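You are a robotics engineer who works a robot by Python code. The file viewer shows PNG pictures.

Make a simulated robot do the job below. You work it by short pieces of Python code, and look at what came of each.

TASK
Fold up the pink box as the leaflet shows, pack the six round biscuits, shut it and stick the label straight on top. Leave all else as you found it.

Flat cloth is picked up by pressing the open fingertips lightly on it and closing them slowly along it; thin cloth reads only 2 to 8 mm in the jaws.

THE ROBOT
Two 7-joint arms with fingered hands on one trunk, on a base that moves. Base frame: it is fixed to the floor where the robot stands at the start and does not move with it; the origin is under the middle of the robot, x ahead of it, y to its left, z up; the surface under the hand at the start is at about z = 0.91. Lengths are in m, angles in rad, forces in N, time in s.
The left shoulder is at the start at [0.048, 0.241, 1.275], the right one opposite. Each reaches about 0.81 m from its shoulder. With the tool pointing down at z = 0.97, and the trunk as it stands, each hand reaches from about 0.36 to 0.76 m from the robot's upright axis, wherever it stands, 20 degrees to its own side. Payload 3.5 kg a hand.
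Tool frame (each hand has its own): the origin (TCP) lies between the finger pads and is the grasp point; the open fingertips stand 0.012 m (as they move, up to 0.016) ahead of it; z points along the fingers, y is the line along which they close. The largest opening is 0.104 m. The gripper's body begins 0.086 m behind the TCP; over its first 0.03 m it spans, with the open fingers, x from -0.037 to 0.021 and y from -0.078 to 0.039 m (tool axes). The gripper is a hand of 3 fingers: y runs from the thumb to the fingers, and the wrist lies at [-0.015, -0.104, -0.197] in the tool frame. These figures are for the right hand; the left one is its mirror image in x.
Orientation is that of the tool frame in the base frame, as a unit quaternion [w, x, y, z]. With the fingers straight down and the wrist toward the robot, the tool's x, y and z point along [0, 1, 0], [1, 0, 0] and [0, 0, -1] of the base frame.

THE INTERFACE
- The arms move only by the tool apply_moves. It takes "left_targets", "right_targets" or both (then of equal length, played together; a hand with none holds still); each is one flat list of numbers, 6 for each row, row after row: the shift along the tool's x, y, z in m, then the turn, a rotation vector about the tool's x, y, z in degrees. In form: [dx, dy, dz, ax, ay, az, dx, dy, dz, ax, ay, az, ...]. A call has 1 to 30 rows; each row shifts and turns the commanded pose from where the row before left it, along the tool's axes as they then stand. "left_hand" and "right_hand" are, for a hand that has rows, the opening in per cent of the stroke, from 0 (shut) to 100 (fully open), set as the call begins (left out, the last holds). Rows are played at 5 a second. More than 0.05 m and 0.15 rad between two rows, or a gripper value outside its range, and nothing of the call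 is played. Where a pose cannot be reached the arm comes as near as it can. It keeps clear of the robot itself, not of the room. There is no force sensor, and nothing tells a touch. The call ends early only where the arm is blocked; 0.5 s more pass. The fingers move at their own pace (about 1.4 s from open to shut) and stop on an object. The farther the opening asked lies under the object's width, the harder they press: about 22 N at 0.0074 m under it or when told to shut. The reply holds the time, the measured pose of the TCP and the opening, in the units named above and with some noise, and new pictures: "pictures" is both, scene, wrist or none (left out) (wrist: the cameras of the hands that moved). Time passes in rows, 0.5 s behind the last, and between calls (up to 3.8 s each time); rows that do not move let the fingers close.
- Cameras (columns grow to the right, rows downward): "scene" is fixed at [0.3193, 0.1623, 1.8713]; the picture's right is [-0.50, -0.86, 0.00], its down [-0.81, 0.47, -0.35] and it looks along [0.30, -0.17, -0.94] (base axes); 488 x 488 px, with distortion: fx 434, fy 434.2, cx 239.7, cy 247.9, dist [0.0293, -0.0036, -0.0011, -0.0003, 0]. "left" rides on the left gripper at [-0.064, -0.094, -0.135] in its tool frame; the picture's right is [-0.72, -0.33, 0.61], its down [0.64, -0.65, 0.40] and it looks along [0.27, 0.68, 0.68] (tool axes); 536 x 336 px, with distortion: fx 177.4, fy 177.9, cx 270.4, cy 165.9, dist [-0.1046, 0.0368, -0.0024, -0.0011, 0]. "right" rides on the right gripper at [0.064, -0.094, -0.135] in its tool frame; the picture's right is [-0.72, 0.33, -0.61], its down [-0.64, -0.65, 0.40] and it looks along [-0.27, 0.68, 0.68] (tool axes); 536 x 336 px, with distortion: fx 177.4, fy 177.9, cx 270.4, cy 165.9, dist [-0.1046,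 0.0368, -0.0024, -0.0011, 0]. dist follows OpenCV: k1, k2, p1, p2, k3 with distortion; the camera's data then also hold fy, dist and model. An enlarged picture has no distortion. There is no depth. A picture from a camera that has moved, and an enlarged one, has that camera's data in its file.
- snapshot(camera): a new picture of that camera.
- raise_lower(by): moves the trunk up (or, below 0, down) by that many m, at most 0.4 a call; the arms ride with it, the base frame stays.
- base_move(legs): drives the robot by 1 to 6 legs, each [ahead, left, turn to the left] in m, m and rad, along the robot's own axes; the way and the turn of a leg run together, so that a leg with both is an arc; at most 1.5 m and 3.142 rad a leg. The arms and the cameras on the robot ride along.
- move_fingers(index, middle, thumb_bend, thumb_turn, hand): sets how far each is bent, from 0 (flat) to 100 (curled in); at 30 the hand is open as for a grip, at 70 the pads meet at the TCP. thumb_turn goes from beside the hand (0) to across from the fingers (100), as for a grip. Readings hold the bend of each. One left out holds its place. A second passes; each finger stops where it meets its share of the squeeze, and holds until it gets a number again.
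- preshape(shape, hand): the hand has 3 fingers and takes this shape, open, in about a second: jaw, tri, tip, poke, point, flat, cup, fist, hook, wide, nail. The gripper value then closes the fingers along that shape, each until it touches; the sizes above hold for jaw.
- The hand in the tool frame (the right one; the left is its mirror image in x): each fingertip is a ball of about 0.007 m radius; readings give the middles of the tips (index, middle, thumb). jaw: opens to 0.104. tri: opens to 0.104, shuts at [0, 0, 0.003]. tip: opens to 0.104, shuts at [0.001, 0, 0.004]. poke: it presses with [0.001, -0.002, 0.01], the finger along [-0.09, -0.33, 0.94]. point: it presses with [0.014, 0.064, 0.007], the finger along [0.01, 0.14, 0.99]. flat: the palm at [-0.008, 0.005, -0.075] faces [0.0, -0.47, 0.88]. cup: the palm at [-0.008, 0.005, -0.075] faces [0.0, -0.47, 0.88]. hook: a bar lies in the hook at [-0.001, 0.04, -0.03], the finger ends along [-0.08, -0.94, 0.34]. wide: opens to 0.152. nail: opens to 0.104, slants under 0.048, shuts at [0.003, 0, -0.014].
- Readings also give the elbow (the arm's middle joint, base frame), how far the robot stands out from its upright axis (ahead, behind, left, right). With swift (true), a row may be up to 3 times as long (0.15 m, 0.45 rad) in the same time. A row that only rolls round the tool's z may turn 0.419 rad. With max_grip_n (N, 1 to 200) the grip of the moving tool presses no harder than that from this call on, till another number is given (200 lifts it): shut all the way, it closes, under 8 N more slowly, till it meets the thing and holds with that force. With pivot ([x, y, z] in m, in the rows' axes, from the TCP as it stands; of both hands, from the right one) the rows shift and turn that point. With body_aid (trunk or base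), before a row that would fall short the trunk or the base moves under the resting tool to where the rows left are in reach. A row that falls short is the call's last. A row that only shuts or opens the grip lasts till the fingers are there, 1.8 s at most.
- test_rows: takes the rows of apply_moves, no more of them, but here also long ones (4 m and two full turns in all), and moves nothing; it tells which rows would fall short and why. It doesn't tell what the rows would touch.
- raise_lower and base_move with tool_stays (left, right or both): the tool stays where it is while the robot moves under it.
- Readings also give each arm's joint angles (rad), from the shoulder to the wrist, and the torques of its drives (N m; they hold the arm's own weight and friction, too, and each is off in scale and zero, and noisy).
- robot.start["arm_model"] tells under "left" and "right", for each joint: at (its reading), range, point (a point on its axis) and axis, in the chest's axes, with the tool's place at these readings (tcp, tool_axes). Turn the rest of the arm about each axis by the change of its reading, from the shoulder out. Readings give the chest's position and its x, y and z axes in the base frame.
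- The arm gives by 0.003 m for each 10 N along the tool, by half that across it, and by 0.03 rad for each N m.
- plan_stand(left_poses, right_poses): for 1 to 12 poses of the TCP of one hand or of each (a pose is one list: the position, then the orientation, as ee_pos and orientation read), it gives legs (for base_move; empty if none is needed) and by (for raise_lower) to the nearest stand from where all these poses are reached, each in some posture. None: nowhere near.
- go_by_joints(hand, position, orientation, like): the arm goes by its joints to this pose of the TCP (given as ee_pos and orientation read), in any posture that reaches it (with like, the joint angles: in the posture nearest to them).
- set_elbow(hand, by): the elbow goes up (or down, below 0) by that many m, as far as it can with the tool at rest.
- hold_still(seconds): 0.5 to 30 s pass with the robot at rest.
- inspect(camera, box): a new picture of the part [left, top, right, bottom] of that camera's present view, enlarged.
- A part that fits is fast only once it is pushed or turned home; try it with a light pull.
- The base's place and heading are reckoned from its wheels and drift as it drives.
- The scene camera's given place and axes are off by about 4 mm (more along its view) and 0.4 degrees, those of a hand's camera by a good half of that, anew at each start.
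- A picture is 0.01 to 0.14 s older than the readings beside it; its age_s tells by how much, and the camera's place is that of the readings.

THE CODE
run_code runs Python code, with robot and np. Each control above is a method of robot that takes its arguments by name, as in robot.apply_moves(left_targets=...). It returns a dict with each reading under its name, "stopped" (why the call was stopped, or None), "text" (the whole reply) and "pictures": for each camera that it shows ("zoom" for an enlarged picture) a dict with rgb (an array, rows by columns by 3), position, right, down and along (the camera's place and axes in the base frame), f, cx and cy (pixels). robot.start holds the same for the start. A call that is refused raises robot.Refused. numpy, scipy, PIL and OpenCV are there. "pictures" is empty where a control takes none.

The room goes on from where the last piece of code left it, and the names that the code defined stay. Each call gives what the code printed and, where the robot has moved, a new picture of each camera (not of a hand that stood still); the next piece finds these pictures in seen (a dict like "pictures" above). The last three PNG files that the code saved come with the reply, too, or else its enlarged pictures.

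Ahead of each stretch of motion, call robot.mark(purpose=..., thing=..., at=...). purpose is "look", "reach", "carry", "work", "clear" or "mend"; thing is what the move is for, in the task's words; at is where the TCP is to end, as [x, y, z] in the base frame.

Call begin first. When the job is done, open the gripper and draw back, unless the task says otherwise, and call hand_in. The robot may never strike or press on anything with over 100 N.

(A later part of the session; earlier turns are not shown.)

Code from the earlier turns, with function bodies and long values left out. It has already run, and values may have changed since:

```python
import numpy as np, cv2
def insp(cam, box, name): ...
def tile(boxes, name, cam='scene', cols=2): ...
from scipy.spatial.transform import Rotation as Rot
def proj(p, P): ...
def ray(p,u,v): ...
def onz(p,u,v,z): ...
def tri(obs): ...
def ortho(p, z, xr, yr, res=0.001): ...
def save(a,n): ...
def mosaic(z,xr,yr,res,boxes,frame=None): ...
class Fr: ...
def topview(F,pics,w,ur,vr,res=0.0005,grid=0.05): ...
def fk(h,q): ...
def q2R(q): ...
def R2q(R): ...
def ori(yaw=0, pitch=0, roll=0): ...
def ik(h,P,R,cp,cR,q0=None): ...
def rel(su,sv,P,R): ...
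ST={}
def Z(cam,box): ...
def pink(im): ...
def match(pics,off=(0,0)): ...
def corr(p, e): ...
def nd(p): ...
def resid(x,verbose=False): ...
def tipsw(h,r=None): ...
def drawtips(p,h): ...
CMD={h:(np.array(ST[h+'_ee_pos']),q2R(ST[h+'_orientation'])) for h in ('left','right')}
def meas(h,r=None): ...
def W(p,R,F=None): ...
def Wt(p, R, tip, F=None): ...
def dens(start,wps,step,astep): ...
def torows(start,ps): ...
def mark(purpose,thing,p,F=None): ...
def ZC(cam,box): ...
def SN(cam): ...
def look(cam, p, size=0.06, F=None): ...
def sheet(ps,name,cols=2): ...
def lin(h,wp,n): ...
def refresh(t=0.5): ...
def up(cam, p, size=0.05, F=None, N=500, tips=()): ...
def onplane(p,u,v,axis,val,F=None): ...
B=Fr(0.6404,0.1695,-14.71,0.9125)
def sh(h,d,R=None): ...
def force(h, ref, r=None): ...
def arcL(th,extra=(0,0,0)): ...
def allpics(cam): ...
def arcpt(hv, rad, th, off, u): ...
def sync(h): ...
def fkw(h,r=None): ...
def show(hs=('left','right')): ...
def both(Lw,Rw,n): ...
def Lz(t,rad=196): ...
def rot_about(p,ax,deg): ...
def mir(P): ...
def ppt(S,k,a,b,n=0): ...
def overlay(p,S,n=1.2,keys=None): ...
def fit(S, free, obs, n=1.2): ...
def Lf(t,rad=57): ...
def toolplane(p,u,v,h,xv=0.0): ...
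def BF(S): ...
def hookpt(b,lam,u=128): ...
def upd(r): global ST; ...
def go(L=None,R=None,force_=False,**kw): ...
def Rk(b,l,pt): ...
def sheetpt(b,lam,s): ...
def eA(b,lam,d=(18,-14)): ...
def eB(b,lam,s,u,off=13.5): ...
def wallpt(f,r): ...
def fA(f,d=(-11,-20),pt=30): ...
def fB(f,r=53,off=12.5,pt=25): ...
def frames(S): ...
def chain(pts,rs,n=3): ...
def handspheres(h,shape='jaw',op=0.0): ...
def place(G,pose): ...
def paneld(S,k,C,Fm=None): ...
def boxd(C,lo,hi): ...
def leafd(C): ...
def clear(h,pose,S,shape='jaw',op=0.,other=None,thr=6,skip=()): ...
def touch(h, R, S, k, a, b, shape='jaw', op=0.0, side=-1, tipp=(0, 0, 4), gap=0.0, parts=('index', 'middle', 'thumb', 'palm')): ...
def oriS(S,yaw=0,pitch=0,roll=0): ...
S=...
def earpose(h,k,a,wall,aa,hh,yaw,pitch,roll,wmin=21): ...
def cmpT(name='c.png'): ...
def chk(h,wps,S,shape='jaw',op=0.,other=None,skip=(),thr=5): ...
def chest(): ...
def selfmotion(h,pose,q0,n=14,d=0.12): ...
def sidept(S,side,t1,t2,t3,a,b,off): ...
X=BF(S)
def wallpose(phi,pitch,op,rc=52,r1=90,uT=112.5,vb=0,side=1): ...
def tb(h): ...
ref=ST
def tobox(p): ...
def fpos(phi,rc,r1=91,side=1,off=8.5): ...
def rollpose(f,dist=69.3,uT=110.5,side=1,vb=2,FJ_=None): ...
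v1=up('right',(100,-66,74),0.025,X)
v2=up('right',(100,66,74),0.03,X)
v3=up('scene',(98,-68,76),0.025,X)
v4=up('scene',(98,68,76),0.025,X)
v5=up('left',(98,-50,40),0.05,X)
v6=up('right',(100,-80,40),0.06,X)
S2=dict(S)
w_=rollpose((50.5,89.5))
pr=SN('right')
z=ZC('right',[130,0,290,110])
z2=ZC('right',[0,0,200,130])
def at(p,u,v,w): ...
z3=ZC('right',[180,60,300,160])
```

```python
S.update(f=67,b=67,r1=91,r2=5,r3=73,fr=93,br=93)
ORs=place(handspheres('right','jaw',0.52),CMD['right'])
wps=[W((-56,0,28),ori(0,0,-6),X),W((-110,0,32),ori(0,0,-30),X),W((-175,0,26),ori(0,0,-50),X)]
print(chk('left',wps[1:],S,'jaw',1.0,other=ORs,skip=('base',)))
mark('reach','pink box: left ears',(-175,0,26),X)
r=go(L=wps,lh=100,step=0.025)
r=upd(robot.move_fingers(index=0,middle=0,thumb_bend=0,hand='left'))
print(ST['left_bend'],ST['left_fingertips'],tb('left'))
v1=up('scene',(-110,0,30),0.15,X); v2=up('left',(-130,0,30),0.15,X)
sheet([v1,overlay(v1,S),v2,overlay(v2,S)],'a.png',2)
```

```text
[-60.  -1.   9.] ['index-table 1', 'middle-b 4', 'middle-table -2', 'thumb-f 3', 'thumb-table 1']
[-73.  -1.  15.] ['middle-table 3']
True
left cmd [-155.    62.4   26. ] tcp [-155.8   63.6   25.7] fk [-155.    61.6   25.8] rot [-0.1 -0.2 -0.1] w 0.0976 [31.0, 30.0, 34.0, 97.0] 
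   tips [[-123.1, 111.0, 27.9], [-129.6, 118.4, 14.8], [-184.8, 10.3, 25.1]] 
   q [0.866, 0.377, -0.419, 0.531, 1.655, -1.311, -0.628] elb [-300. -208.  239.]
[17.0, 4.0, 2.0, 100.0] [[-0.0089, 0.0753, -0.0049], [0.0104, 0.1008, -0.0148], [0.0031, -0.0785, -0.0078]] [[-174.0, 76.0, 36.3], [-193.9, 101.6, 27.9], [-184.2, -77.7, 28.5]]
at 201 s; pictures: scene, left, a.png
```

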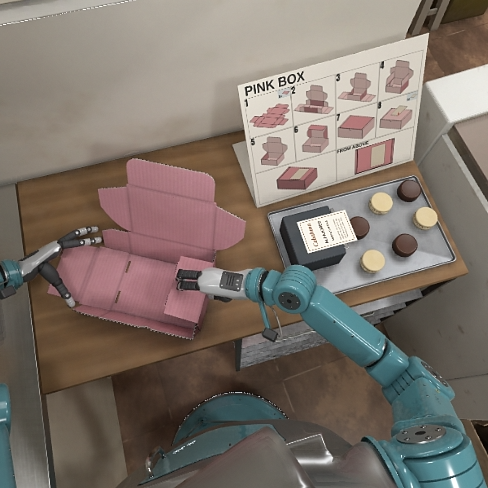

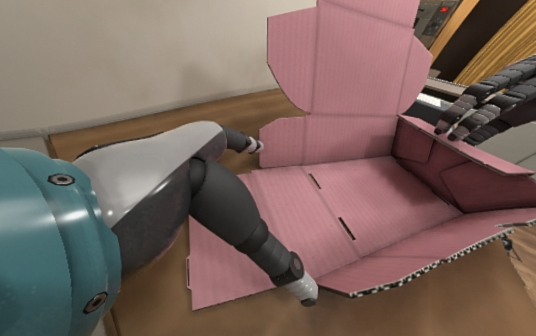

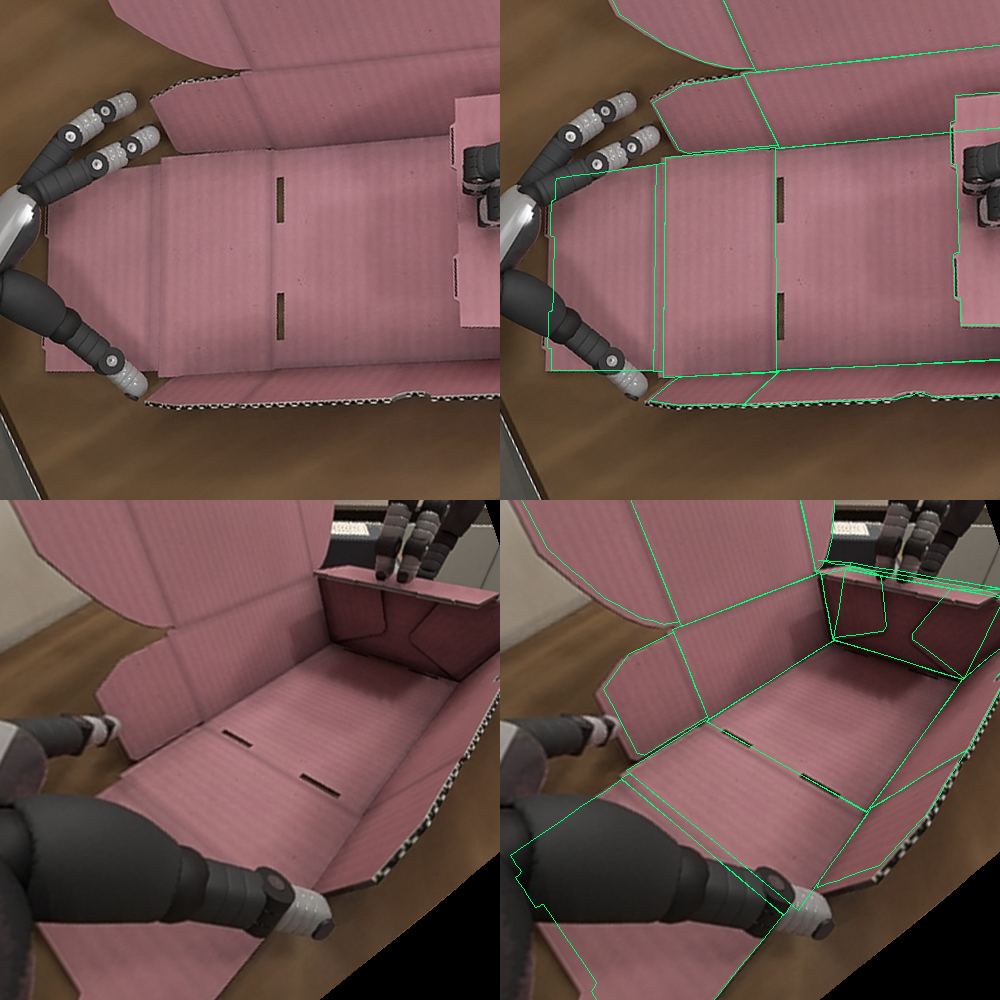

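```python
refresh(0.5)
print(ST['left_bend'],ST['left_fingertips'],tb('left'))
print(tb('right'),force('right',ref))
```

```text
[12.0, 0.0, 4.0, 99.0] [[-0.0101, 0.0809, -0.0102], [0.0106, 0.1059, -0.0184], [0.0031, -0.0785, -0.0078]] [[-177.2, 81.7, 40.6], [-196.7, 106.8, 30.1], [-184.2, -77.7, 28.5]]
[[49.3, -6.6, 93.2], [50.2, 10.8, 92.8], [110.5, -0.6, 59.0]] [ 2.5 -0.4  6.9]
at 201 s; pictures: scene, left
```

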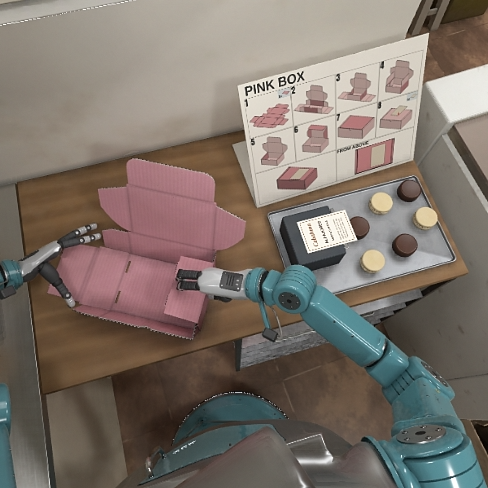

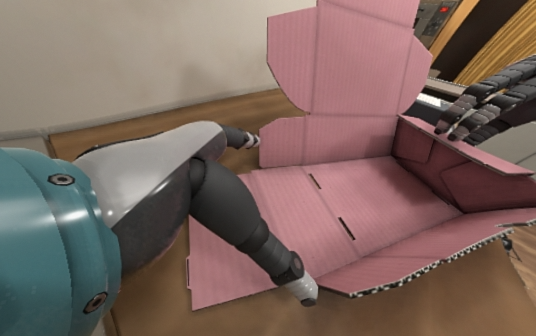

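```python
wps=[W((-175,17,23),ori(0,0,-50),X),W((-158,17,23),ori(-8,0,-50),X),W((-159,-17,23),ori(-8,0,-50),X),W((-146,-16,23),ori(0,0,-50),X)]
T=np.array(ST['left_fingertips'])
for w_ in wps: print(np.round(X.b(T@w_[1].T+w_[0])*1000).tolist())
mark('work','pink box: left ears in',(-146,-16,23),X)
r=go(L=wps,step=0.012,astep=0.06)
print(ST['left_bend'],ST['left_fingertips'],tb('left'))
v1=up('scene',(-110,0,30),0.15,X); v2=up('left',(-130,0,30),0.15,X)
sheet([v1,overlay(v1,S),v2,overlay(v2,S)],'a.png',2)
```

```text
[[-176.0, 98.0, 37.0], [-196.0, 123.0, 27.0], [-183.0, -61.0, 26.0]]
[[-148.0, 97.0, 37.0], [-164.0, 125.0, 27.0], [-177.0, -60.0, 26.0]]
[[-149.0, 63.0, 37.0], [-165.0, 91.0, 27.0], [-178.0, -94.0, 26.0]]
[[-147.0, 65.0, 37.0], [-167.0, 90.0, 27.0], [-154.0, -95.0, 26.0]]
NOT RUN: 11 rows: left hand would fall short: row 2, 4, 5 (row 2: the arm is stretched; short by 0.003 m and 0.0 rad; another posture of the arm reaches the last pose; with body_aid the robot looks for a place from which the rows are in reach)
left fingertips at the last pose, as now bent (base frame): [[0.767, 0.238, 0.95], [0.8, 0.236, 0.939], [0.656, 0.352, 0.939]]

Traceback (most recent call last):
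  File "code113", line 5, in <module>
    r=go(L=wps,step=0.012,astep=0.06)
  File "code55", line 10, in go
    print('NOT RUN:',buf.getvalue()); raise RuntimeError('out of reach')
                                      ^^^^^^^^^^^^^^^^^^^^^^^^^^^^^^^^^^
RuntimeError: out of reach
at 201 s; pictures: scene
```

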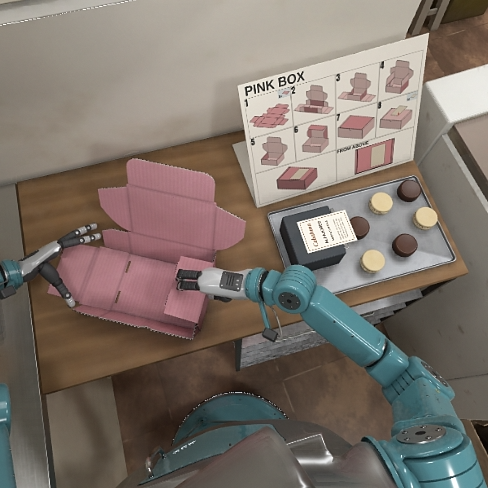

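```python
wps=[W((-176,17,23),ori(0,0,-43),X),W((-159,17,23),ori(-8,0,-42),X),W((-160,-17,23),ori(-8,0,-46),X),W((-146,-16,23),ori(0,0,-50),X)]
for w_ in wps: print(np.round(X.b(T@w_[1].T+w_[0])*1000).tolist())
r=go(L=wps,step=0.012,astep=0.06)
print(ST['left_bend'],ST['left_fingertips'],tb('left'))
v1=up('scene',(-110,0,30),0.15,X); v2=up('left',(-130,0,30),0.15,X)
sheet([v1,overlay(v1,S),v2,overlay(v2,S)],'a.png',2)
```

```text
[[-176.0, 98.0, 37.0], [-196.0, 123.0, 29.0], [-184.0, -62.0, 27.0]]
[[-147.0, 97.0, 37.0], [-164.0, 125.0, 30.0], [-177.0, -60.0, 27.0]]
[[-149.0, 63.0, 37.0], [-166.0, 91.0, 28.0], [-179.0, -94.0, 26.0]]
[[-147.0, 65.0, 37.0], [-167.0, 90.0, 27.0], [-154.0, -95.0, 26.0]]
left cmd [-137.2   34.4   23. ] tcp [-139.2   37.9   27.6] fk [-137.8   37.    28.3] rot [ 0.8 -0.4  0.4] w 0.1578 [2.0, 0.0, 9.0, 100.0] 
   tips [[-102.1, 123.8, 53.6], [-108.3, 142.4, 33.9], [-186.5, -24.3, 25.2]] 
   q [0.67, 0.44, -0.386, 0.904, 1.637, -1.244, -0.45] elb [-320. -251.  202.]
[2.0, 0.0, 9.0, 100.0] [[-0.0135, 0.0936, -0.022], [0.0109, 0.1067, -0.0202], [0.0087, -0.0772, -0.0085]] [[-158.3, 79.3, 53.6], [-172.7, 92.6, 33.9], [-160.9, -91.1, 25.2]]
at 205 s; pictures: scene, left, a.png
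```

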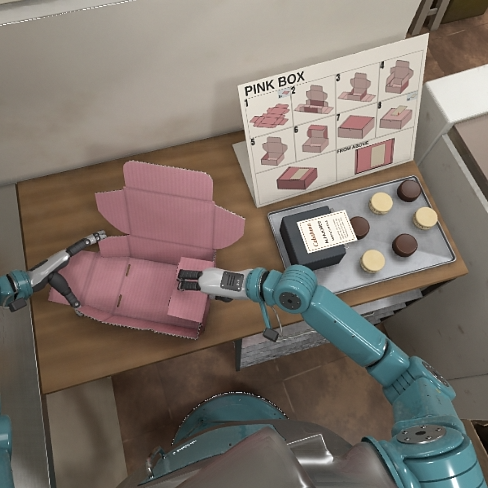

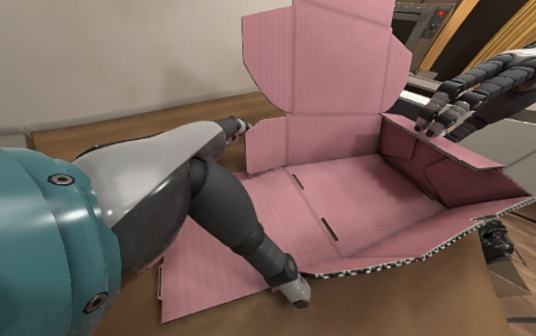

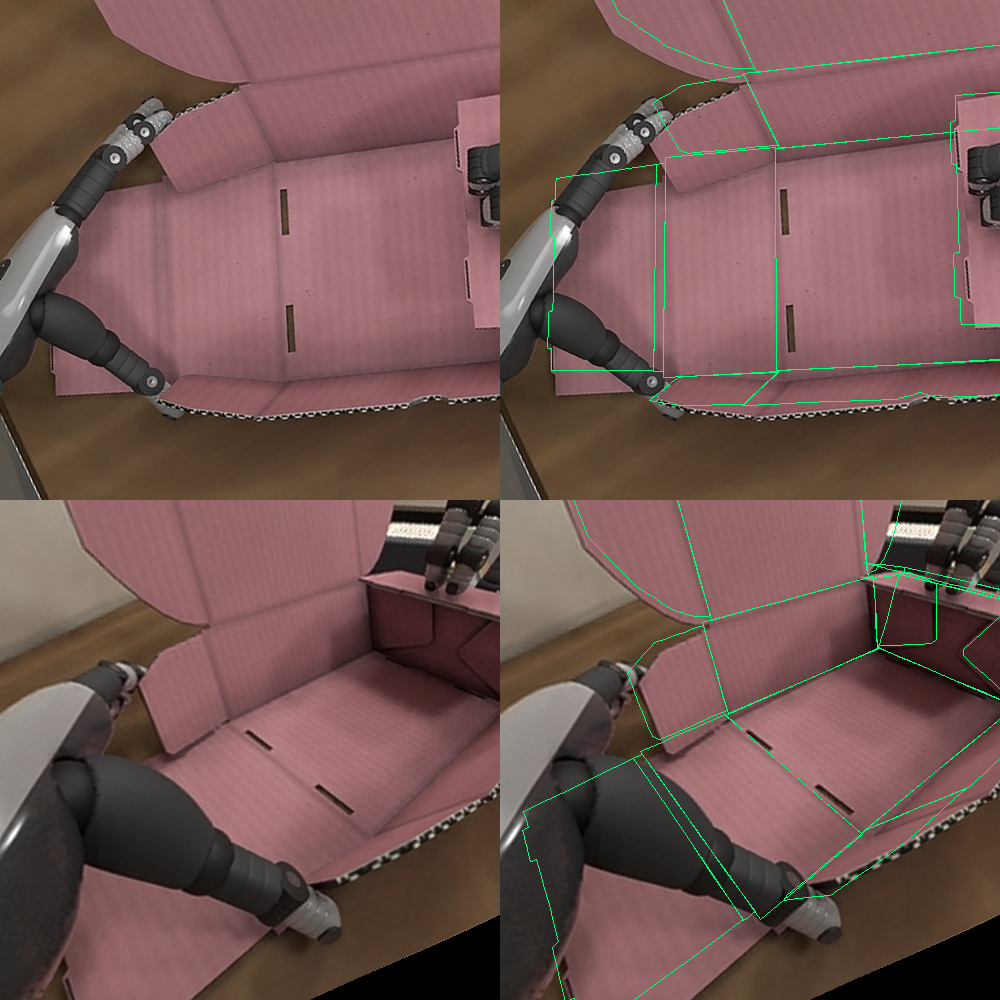

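```python
def shiftS(du,dv,dyaw):
    global X
    p=B.b(X.w(np.array([du,dv,0])/1000))*1000
    S['u']=round(p[0],1); S['v']=round(p[1],1); S['yaw']=round(S['yaw']+dyaw,1); X=BF(S); print(S)
shiftS(4,-3.9,2)
print(np.round(X.b(CMD['left'][0])*1000))
wps=[W((-153,-5,28),ori(0,0,-50),X),W((-148,0,31),ori(0,0,-50),X)]
r=go(L=wps,lh=85,step=0.0015)
print(ST['left_bend'],ST['left_fingertips'],tb('left'))
v1=up('scene',(-110,0,30),0.15,X); v2=up('left',(-110,0,30),0.15,X)
sheet([v1,overlay(v1,S),v2,overlay(v2,S)],'a.png',2)
```

```text
{'u': np.float64(0.0), 'v': np.float64(-27.2), 'b': 67, 'yaw': -26.8, 'f': 67, 'lid': -1.6, 'tuck': 0, 'lr': 0, 'w': 1.7, 'br': 93, 'fr': 93, 'r1': 91, 'r2': 5, 'r3': 73}
[-150.   -7.   23.]
left cmd [-132.1   39.5   31. ] tcp [-131.6   39.7   30.6] fk [-130.9   38.6   31.7] rot [ 0.1 -0.1 -0.2] w 0.0616 [51.0, 46.0, 45.0, 100.0] 
   tips [[-111.4, 65.5, 33.9], [-117.2, 75.7, 19.4], [-149.5, 1.6, 27.5]] 
   q [0.661, 0.459, -0.429, 0.962, 1.649, -1.197, -0.382] elb [-325. -257.  200.]
[51.0, 46.0, 45.0, 100.0] [[-0.0065, 0.0322, 0.0027], [0.0109, 0.0386, 0.0045], [0.0014, -0.0421, 0.003]] [[-141.2, 32.5, 33.9], [-151.0, 39.0, 19.4], [-146.4, -41.7, 27.5]]
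at 207 s; pictures: scene, left, a.png
```

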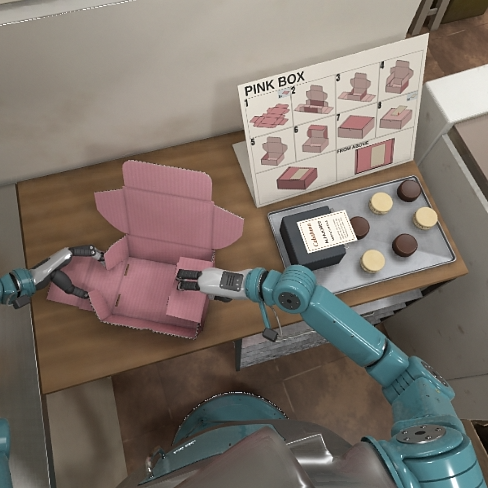

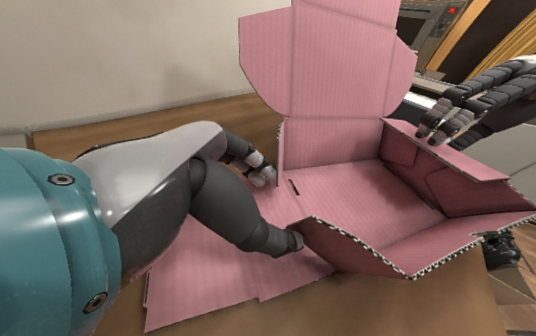

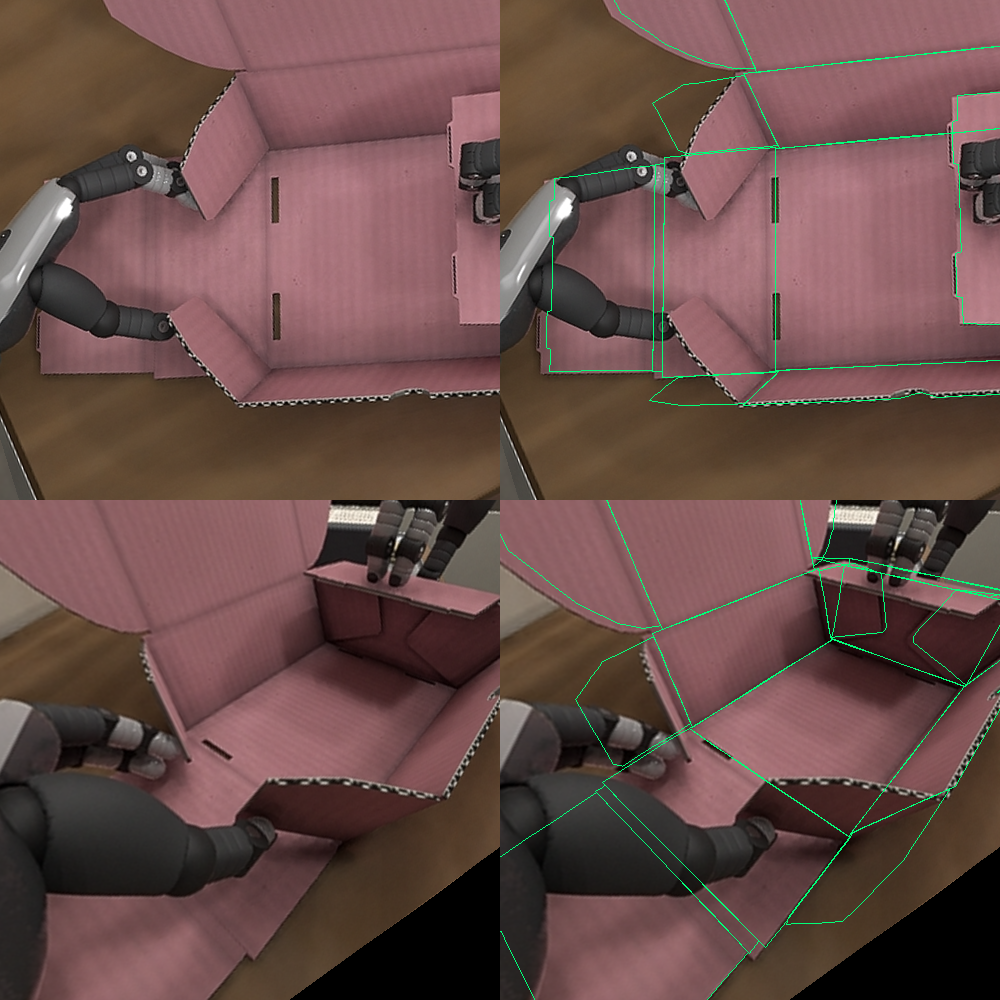

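```python
shiftS(-3,0,0)
r=go(L=[W((-135,0,33),ori(0,0,-50),X)],step=0.003)
print(ST['left_bend'],ST['left_fingertips'],tb('left'))
def earang(pose,k,op,h='left',th0=175):
    G=handspheres(h,'jaw',op); C=np.concatenate([v for g,v in place(G,pose).items() if g in('index','middle','thumb','palm')])
    for th in range(th0,20,-1):
        s=dict(S); s[k]=th
        if paneld(s,k,C).min()<0: return th+1
    return 0
for u in (-110,-95,-85,-78,-72,-66):
    pose=W((u,0,33),ori(0,0,-50),X)
    a,b=earang(pose,'fl',0.85),earang(pose,'bl',0.85)
    print(u,a,b,clear('left',pose,dict(S,fl=a,bl=b),'jaw',0.85,other=ORs,skip=('fl','bl')))
```

```text
{'u': np.float64(-2.7), 'v': np.float64(-25.8), 'b': 67, 'yaw': -26.8, 'f': 67, 'lid': -1.6, 'tuck': 0, 'lr': 0, 'w': 1.7, 'br': 93, 'fr': 93, 'r1': 91, 'r2': 5, 'r3': 73}
left cmd [-123.2   35.1   33. ] tcp [-122.8   35.7   32.8] fk [-122.5   34.8   33.1] rot [ 0.1 -0.1 -0.2] w 0.0833 [39.0, 38.0, 39.0, 99.0] 
   tips [[-95.2, 74.5, 33.7], [-104.6, 81.3, 22.1], [-143.5, -8.1, 29.9]] 
   q [0.641, 0.461, -0.435, 1.012, 1.639, -1.18, -0.347] elb [-322. -260.  198.]
[39.0, 38.0, 39.0, 99.0] [[-0.0051, 0.0471, 0.0048], [0.0112, 0.0489, 0.0035], [0.0012, -0.0484, 0.0029]] [[-127.8, 47.8, 33.7], [-139.2, 49.7, 22.1], [-133.6, -47.7, 29.9]]
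-110 95 103 []
-95 125 129 []
-85 139 141 []
-78 147 147 []
-72 151 152 []
-66 155 156 []
at 209 s; pictures: scene, left
```

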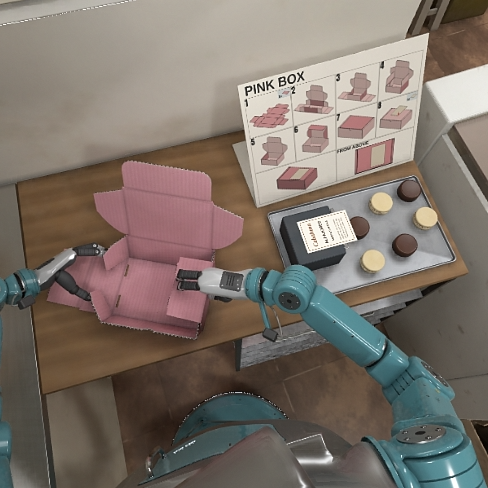

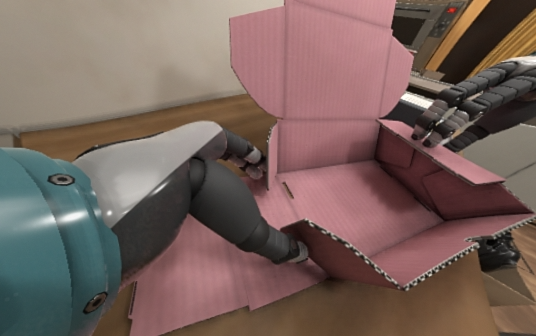

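```python
refL=ST
mark('work','pink box: left ears in',(-68,0,33),X)
r=go(L=[W((-68,0,33),ori(0,0,-50),X)],step=0.008)
print(ST['left_bend'],tb('left'),force('left',refL),force('right',ref),tb('right'))
S.update(fl=153,bl=153)
v1=up('scene',(-30,0,30),0.16,X); v2=up('left',(-70,0,30),0.15,X)
sheet([v1,overlay(v1,S),v2,overlay(v2,S)],'a.png',2)
```

```text
left cmd [-63.4   4.9  33. ] tcp [-63.1   5.7  34.1] fk [-61.4   3.3  34.1] rot [ 0.1 -0.1 -0.2] w 0.0861 [37.0, 37.0, 37.0, 99.0] 
   tips [[-34.3, 46.9, 35.7], [-43.6, 53.0, 23.7], [-84.9, -40.9, 31.3]] 
   q [0.518, 0.445, -0.48, 1.285, 1.536, -1.061, -0.15] elb [-315. -284.  175.]
[37.0, 37.0, 37.0, 99.0] [[-60.9, 50.6, 35.7], [-72.0, 51.9, 23.7], [-66.5, -50.6, 31.3]] [-0.6 -1.2  1.6] [ 4.3 -2.   5.2] [[49.3, -3.0, 93.1], [51.8, 13.5, 92.2], [110.9, 0.9, 58.8]]
at 211 s; pictures: scene, left, a.png
```

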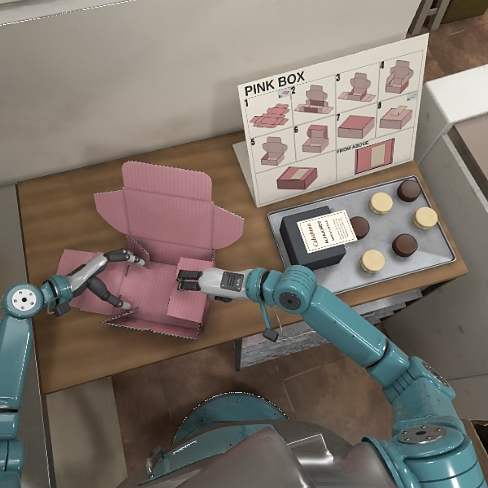

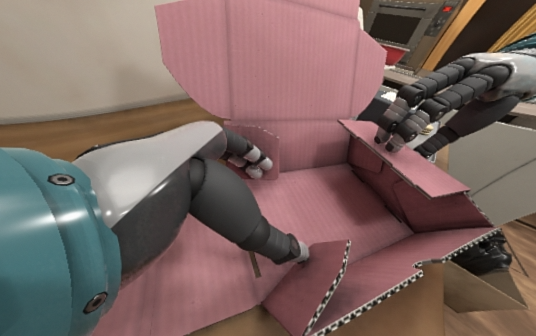

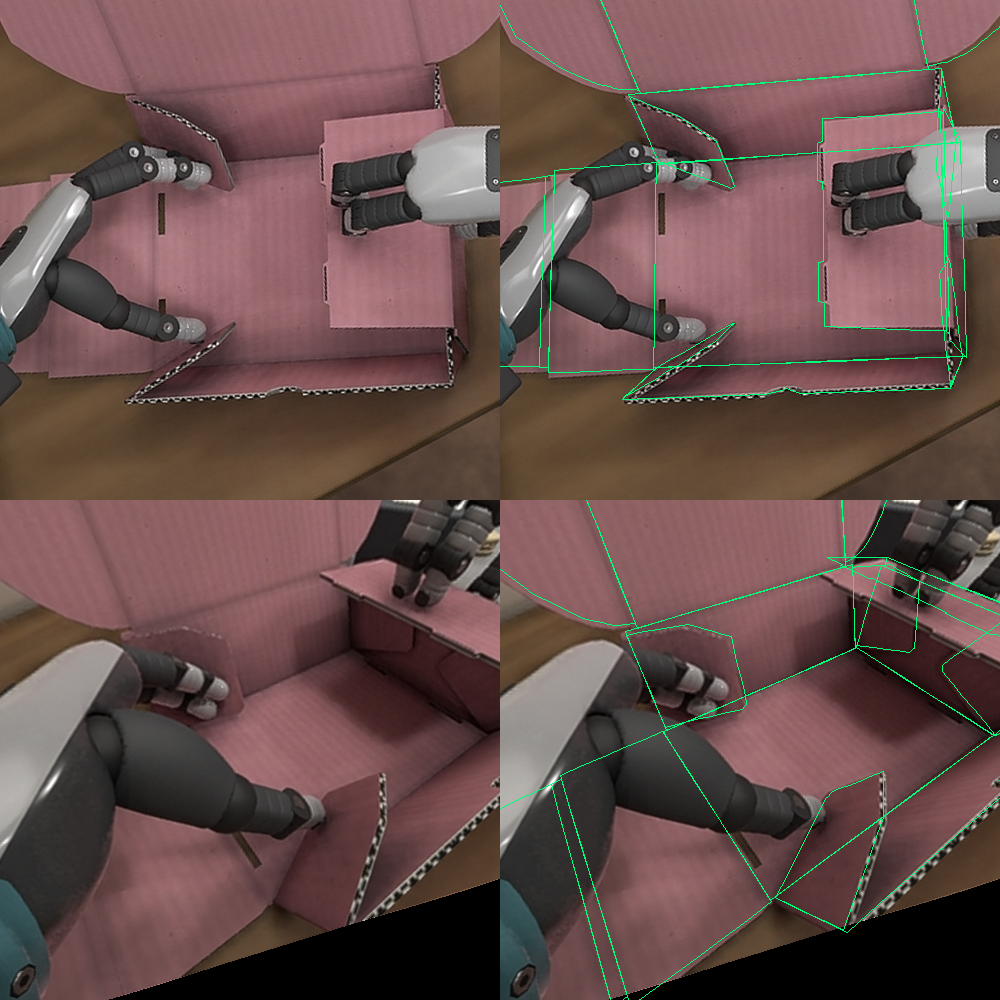

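```python
shiftS(1,-1,0.5)
for u in (-68,-62,-56):
    pose=W((u,0,33),ori(0,0,-50),X)
    a,b=earang(pose,'fl',1.0,th0=179),earang(pose,'bl',1.0,th0=179)
    print(u,a,b,clear('left',pose,dict(S,fl=a,bl=b),'jaw',1.0,other=ORs,skip=('fl','bl')))
r=go(L=[W((-60,0,33),ori(0,0,-50),X)],lh=100,step=0.0012)
print(ST['left_bend'],tb('left'),force('left',refL),force('right',ref),tb('right'))
S.update(fl=164,bl=164)
v1=up('scene',(-30,0,30),0.16,X); v2=up('left',(-70,0,30),0.15,X)
sheet([v1,overlay(v1,S),v2,overlay(v2,S)],'a.png',2)
```

```text
{'u': np.float64(-2.3), 'v': np.float64(-27.1), 'b': 67, 'yaw': -26.3, 'f': 67, 'lid': -1.6, 'tuck': 0, 'lr': 0, 'w': 1.7, 'br': 93, 'fr': 93, 'r1': 91, 'r2': 5, 'r3': 73, 'fl': 153, 'bl': 153}
-68 163 167 []
-62 165 169 []
-56 167 170 []
left cmd [-56.1  -0.5  33. ] tcp [-56.    1.1  32.5] fk [-54.2  -1.   34. ] rot [ 0.1 -0.1 -0.2] w 0.0912 [32.0, 30.0, 38.0, 97.0] 
   tips [[-25.4, 50.0, 35.9], [-32.9, 57.2, 21.1], [-80.1, -50.3, 33.2]] 
   q [0.497, 0.445, -0.485, 1.325, 1.515, -1.037, -0.117] elb [-317. -293.  174.]
[32.0, 30.0, 38.0, 97.0] [[-54.9, 58.9, 35.9], [-64.8, 62.0, 21.1], [-59.5, -55.3, 33.2]] [-1.2 -2.1  2.8] [ 4.7 -1.4  5.3] [[48.4, -1.9, 92.8], [51.1, 14.6, 91.9], [110.1, 1.4, 58.5]]
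at 217 s; pictures: scene, left, a.png
```

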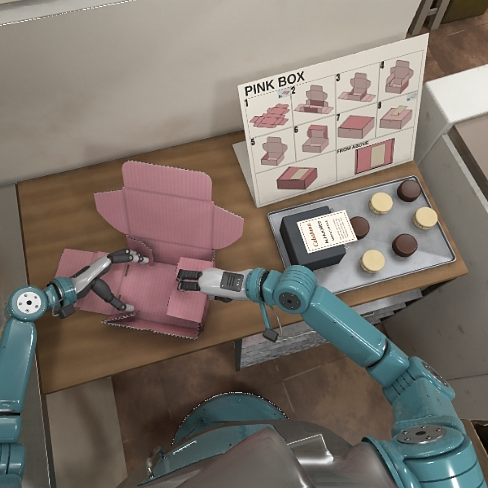

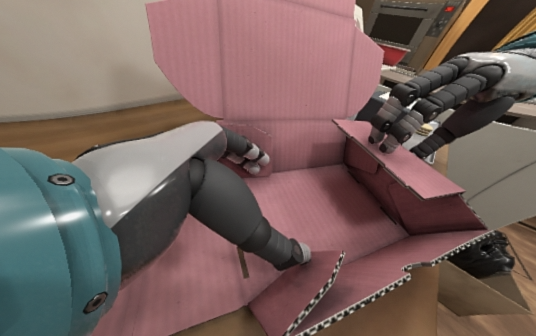

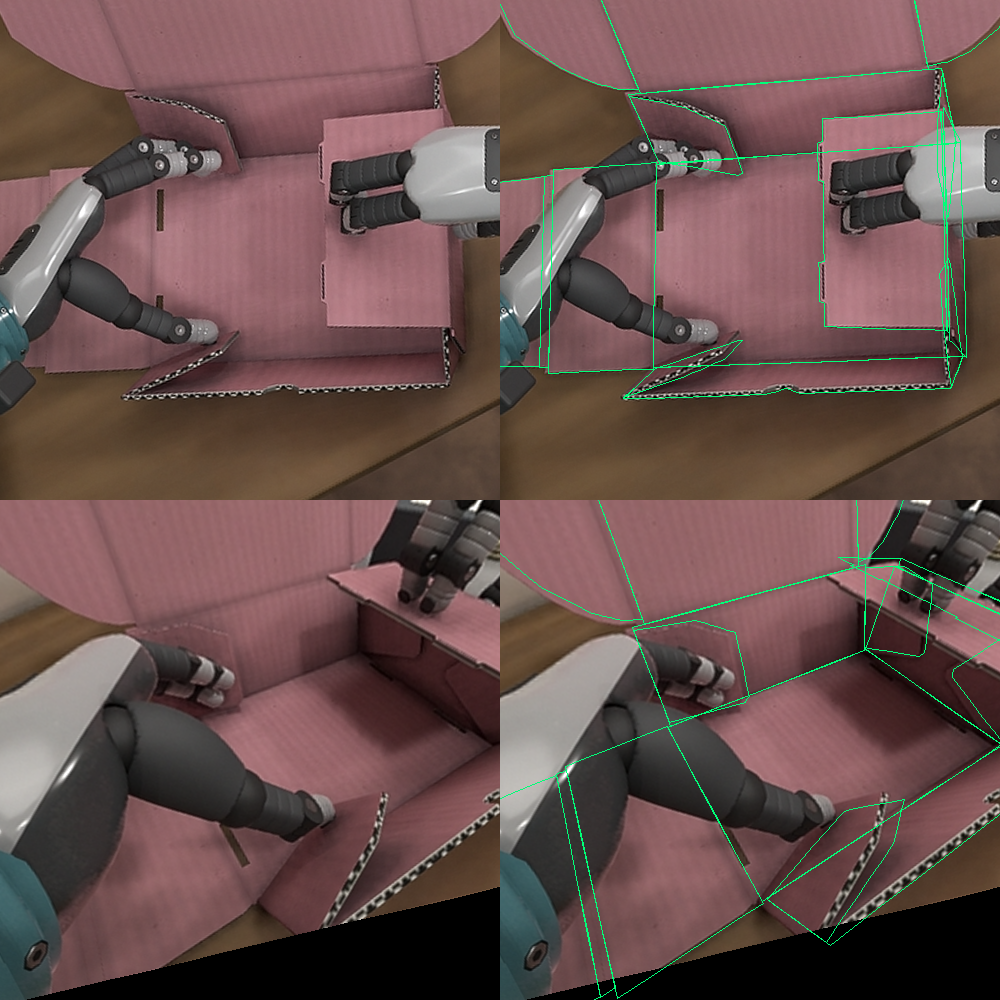

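```python
shiftS(0,1.5,0)
mark('reach','pink box: hold front and back walls upright',(-122,0,22),X)
r=go(L=[W((-59,-7,33),ori(0,0,-50),X,)+(0.004,),W((-100,-2,33),ori(0,0,-50),X),W((-128,0,24),ori(0,0,-50),X)],step=0.02)
r=upd(robot.preshape(shape='wide',hand='left'))
print(ST['left_bend'],ST['left_fingertips'],tb('left'))
S.update(fl=84,bl=84)
v1=up('scene',(-70,0,30),0.16,X); v2=up('left',(-90,0,30),0.15,X)
sheet([v1,overlay(v1,S),v2,overlay(v2,S)],'a.png',2)
```

```text
{'u': np.float64(-1.6), 'v': np.float64(-25.8), 'b': 67, 'yaw': -26.3, 'f': 67, 'lid': -1.6, 'tuck': 0, 'lr': 0, 'w': 1.7, 'br': 93, 'fr': 93, 'r1': 91, 'r2': 5, 'r3': 73, 'fl': 164, 'bl': 164}
left cmd [-116.4   30.9   24. ] tcp [-117.2   31.7   24.3] fk [-116.4   29.9   25. ] rot [ 0.1 -0.1 -0.2] w 0.1034 [30.0, 30.0, 30.0, 97.0] 
   tips [[-84.6, 81.8, 27.6], [-94.3, 85.9, 14.1], [-141.9, -22.0, 23.5]] 
   q [0.609, 0.45, -0.422, 1.033, 1.623, -1.159, -0.344] elb [-319. -265.  195.]
[14.0, 17.0, 0.0, 100.0] [[-0.0055, 0.0807, -0.0133], [0.0116, 0.0829, -0.0123], [-0.002, -0.0832, -0.0143]] [[-135.6, 80.9, 37.0], [-145.8, 83.1, 23.3], [-139.0, -83.0, 34.6]]
at 221 s; pictures: scene, left, a.png
```

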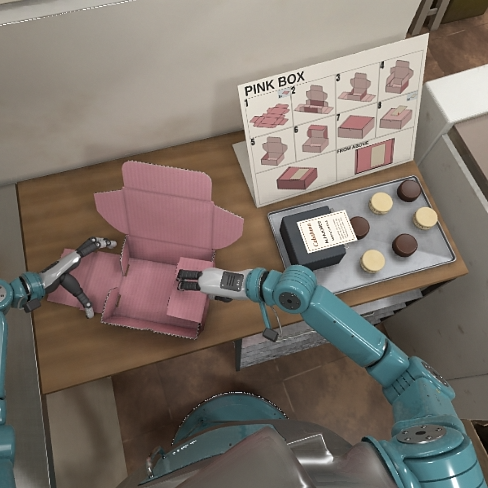

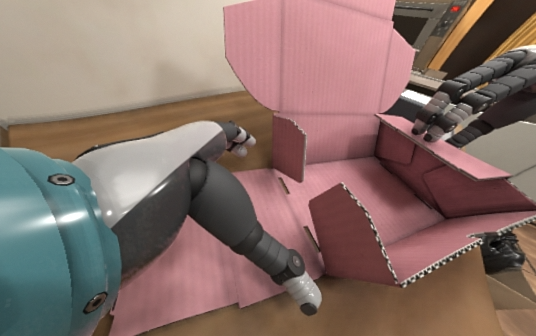

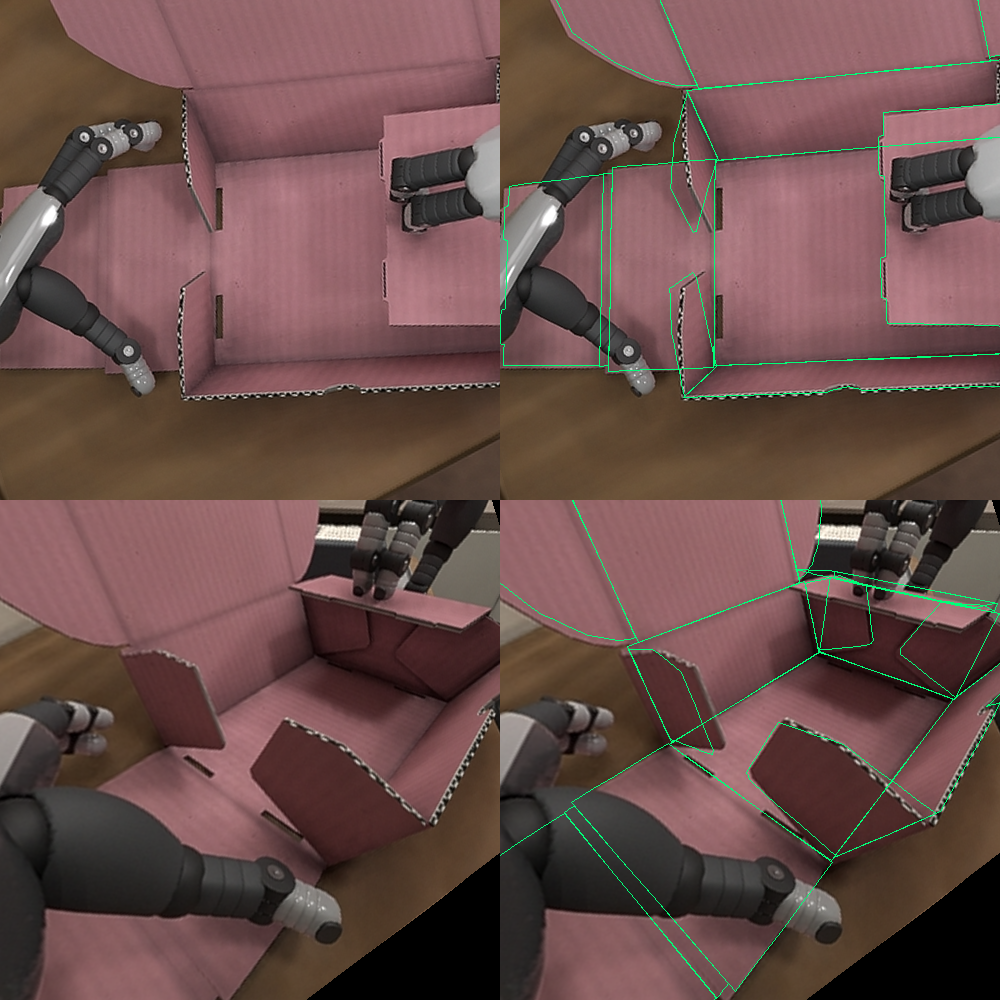

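```python
S.update(fl=92,bl=95)
r=upd(robot.move_fingers(index=100,middle=0,hand='left'))
print(ST['left_bend'],ST['left_fingertips'],tb('left'))
v1=up('scene',(-100,0,30),0.12,X); v2=up('left',(-100,0,30),0.15,X)
v3=up('scene',(-100,-75,30),0.04,X); v4=up('scene',(-100,75,30),0.04,X)
sheet([overlay(v1,S),overlay(v2,S),overlay(v3,S),overlay(v4,S)],'a.png',2)
```

```text
[50.0, 9.0, 0.0, 100.0] [[-0.0111, 0.0344, 0.0015], [0.0102, 0.0939, -0.0113], [0.0003, -0.0829, -0.0147]] [[-120.7, 35.2, 32.0], [-144.0, 94.8, 24.1], [-140.7, -82.0, 33.4]]
at 222 s; pictures: scene, left, a.png
```

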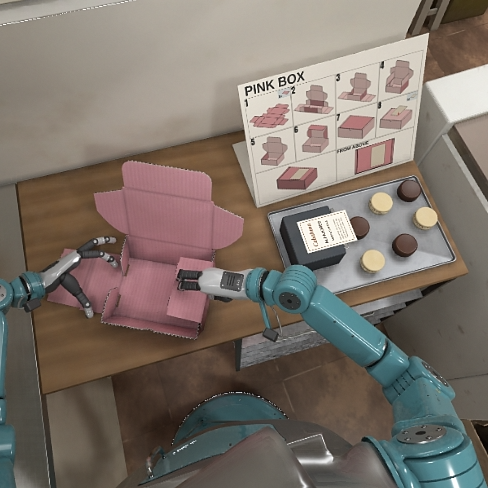

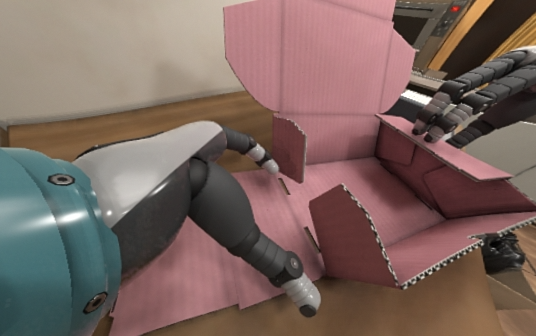

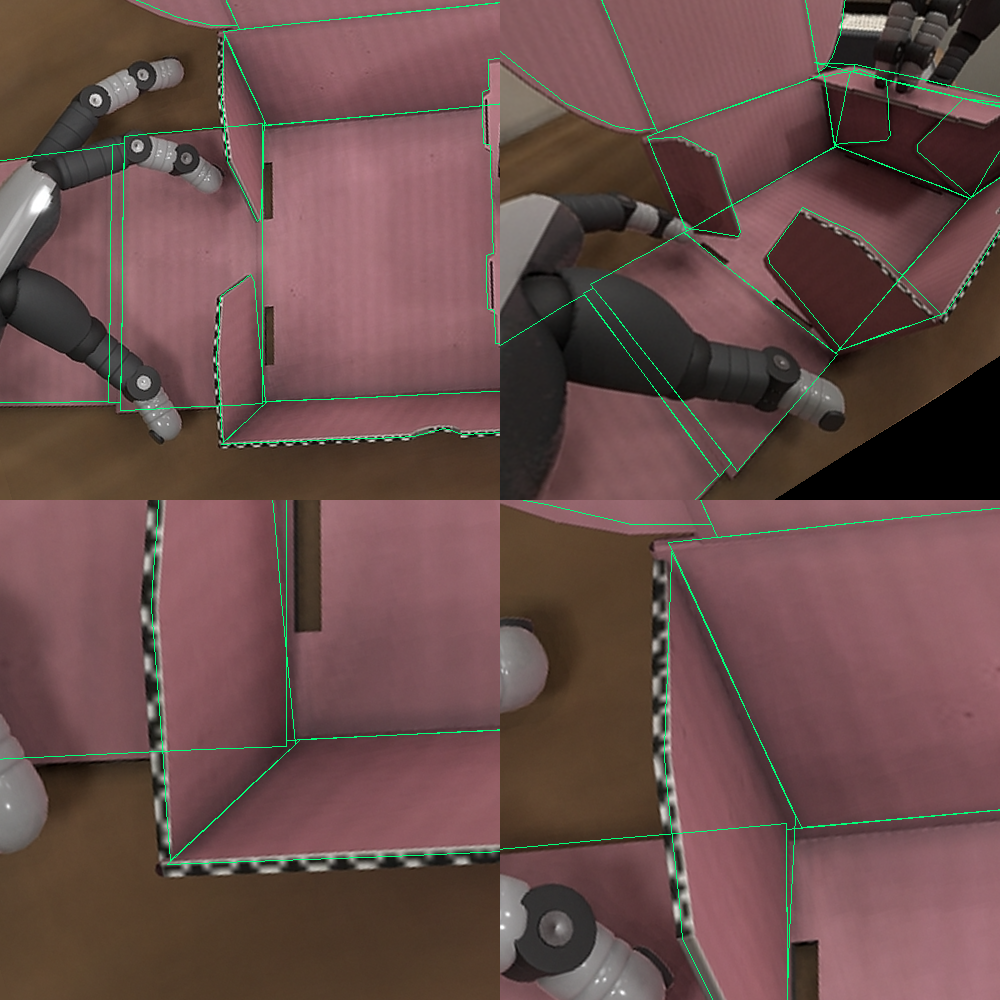

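```python
def spanpose(th,mi,tT,tM,roll=-50):
    R=ori(0,0,roll); a=R@(np.array(tM)-tT); b=np.array(mi,float)-th
    ax=np.cross(a,b); ang=np.arctan2(np.linalg.norm(ax),a@b); Rr=Rot.from_rotvec(ax/np.linalg.norm(ax)*ang).as_matrix()@R
    return Wt((np.array(th,float)+mi)/2,Rr,(np.array(tT)+tM)/2,X)
tT=np.array([0,-83,-14.5]); tM=np.array([10.7,106,-19])
w1=spanpose((-119,-92.5,21),(-119,96.5,22),tT,tM)
print(np.round(X.b(w1[0])*1000))
r=go(L=[w1],step=0.003)
print(ST['left_bend'],ST['left_fingertips'],tb('left'))
```

```text
[-103.  -10.   14.]
left cmd [-98.8  10.9  14.4] tcp [-99.3  11.2  15.2] fk [-97.2   9.2  15.6] rot [-0.2 -0.   0.1] w 0.066 [96.0, 0.0, 0.0, 100.0] 
   tips [[-137.4, 18.3, 51.8], [-67.6, 115.2, 22.9], [-149.9, -55.8, 21.9]] 
   q [0.55, 0.438, -0.426, 1.1, 1.623, -1.147, -0.372] elb [-317. -279.  182.]
[96.0, 0.0, 0.0, 100.0] [[-0.0048, -0.0113, -0.0519], [0.0115, 0.1064, -0.0207], [0.0003, -0.0829, -0.0147]] [[-141.3, -20.6, 51.8], [-121.7, 97.1, 22.9], [-119.7, -92.6, 21.9]]
at 226 s; pictures: scene, left
```

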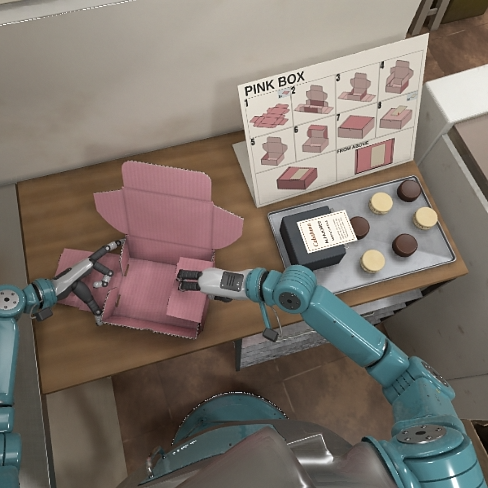

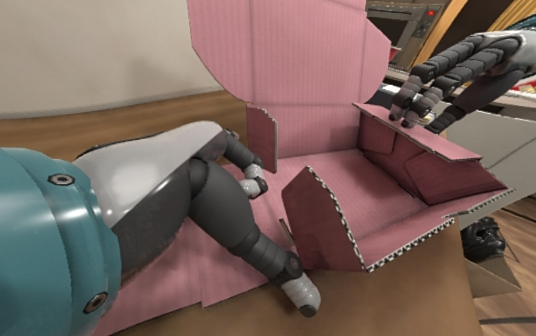

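```python
refL=ST
tM=np.array([11.3,106.3,-20.3])
w1=spanpose((-104,-92.5,20),(-103,97,21),tT,tM)
r=go(L=[w1],step=0.005)
print(ST['left_bend'],tb('left'),force('left',refL))
v1=up('scene',(-100,0,30),0.12,X); v2=up('left',(-100,-70,25),0.05,X)
v3=up('scene',(-100,-75,30),0.04,X); v4=up('scene',(-100,75,30),0.04,X)
sheet([v1,v2,v3,v4],'a.png',2)
```

```text
left cmd [-84.5   3.7  13.3] tcp [-83.9   3.4  14.4] fk [-83.5   2.5  14. ] rot [ 0.  -0.1 -0.2] w 0.0743 [100.0, 0.0, 0.0, 100.0] 
   tips [[-121.8, 18.9, 55.7], [-50.3, 106.8, 22.3], [-136.8, -63.4, 21.0]] 
   q [0.536, 0.426, -0.44, 1.133, 1.607, -1.136, -0.358] elb [-314. -281.  178.]
[100.0, 0.0, 0.0, 100.0] [[-127.6, -13.2, 55.7], [-102.4, 97.3, 22.3], [-104.6, -93.6, 21.0]] [-3.2 -0.3  1.8]
at 227 s; pictures: scene, left, a.png
```

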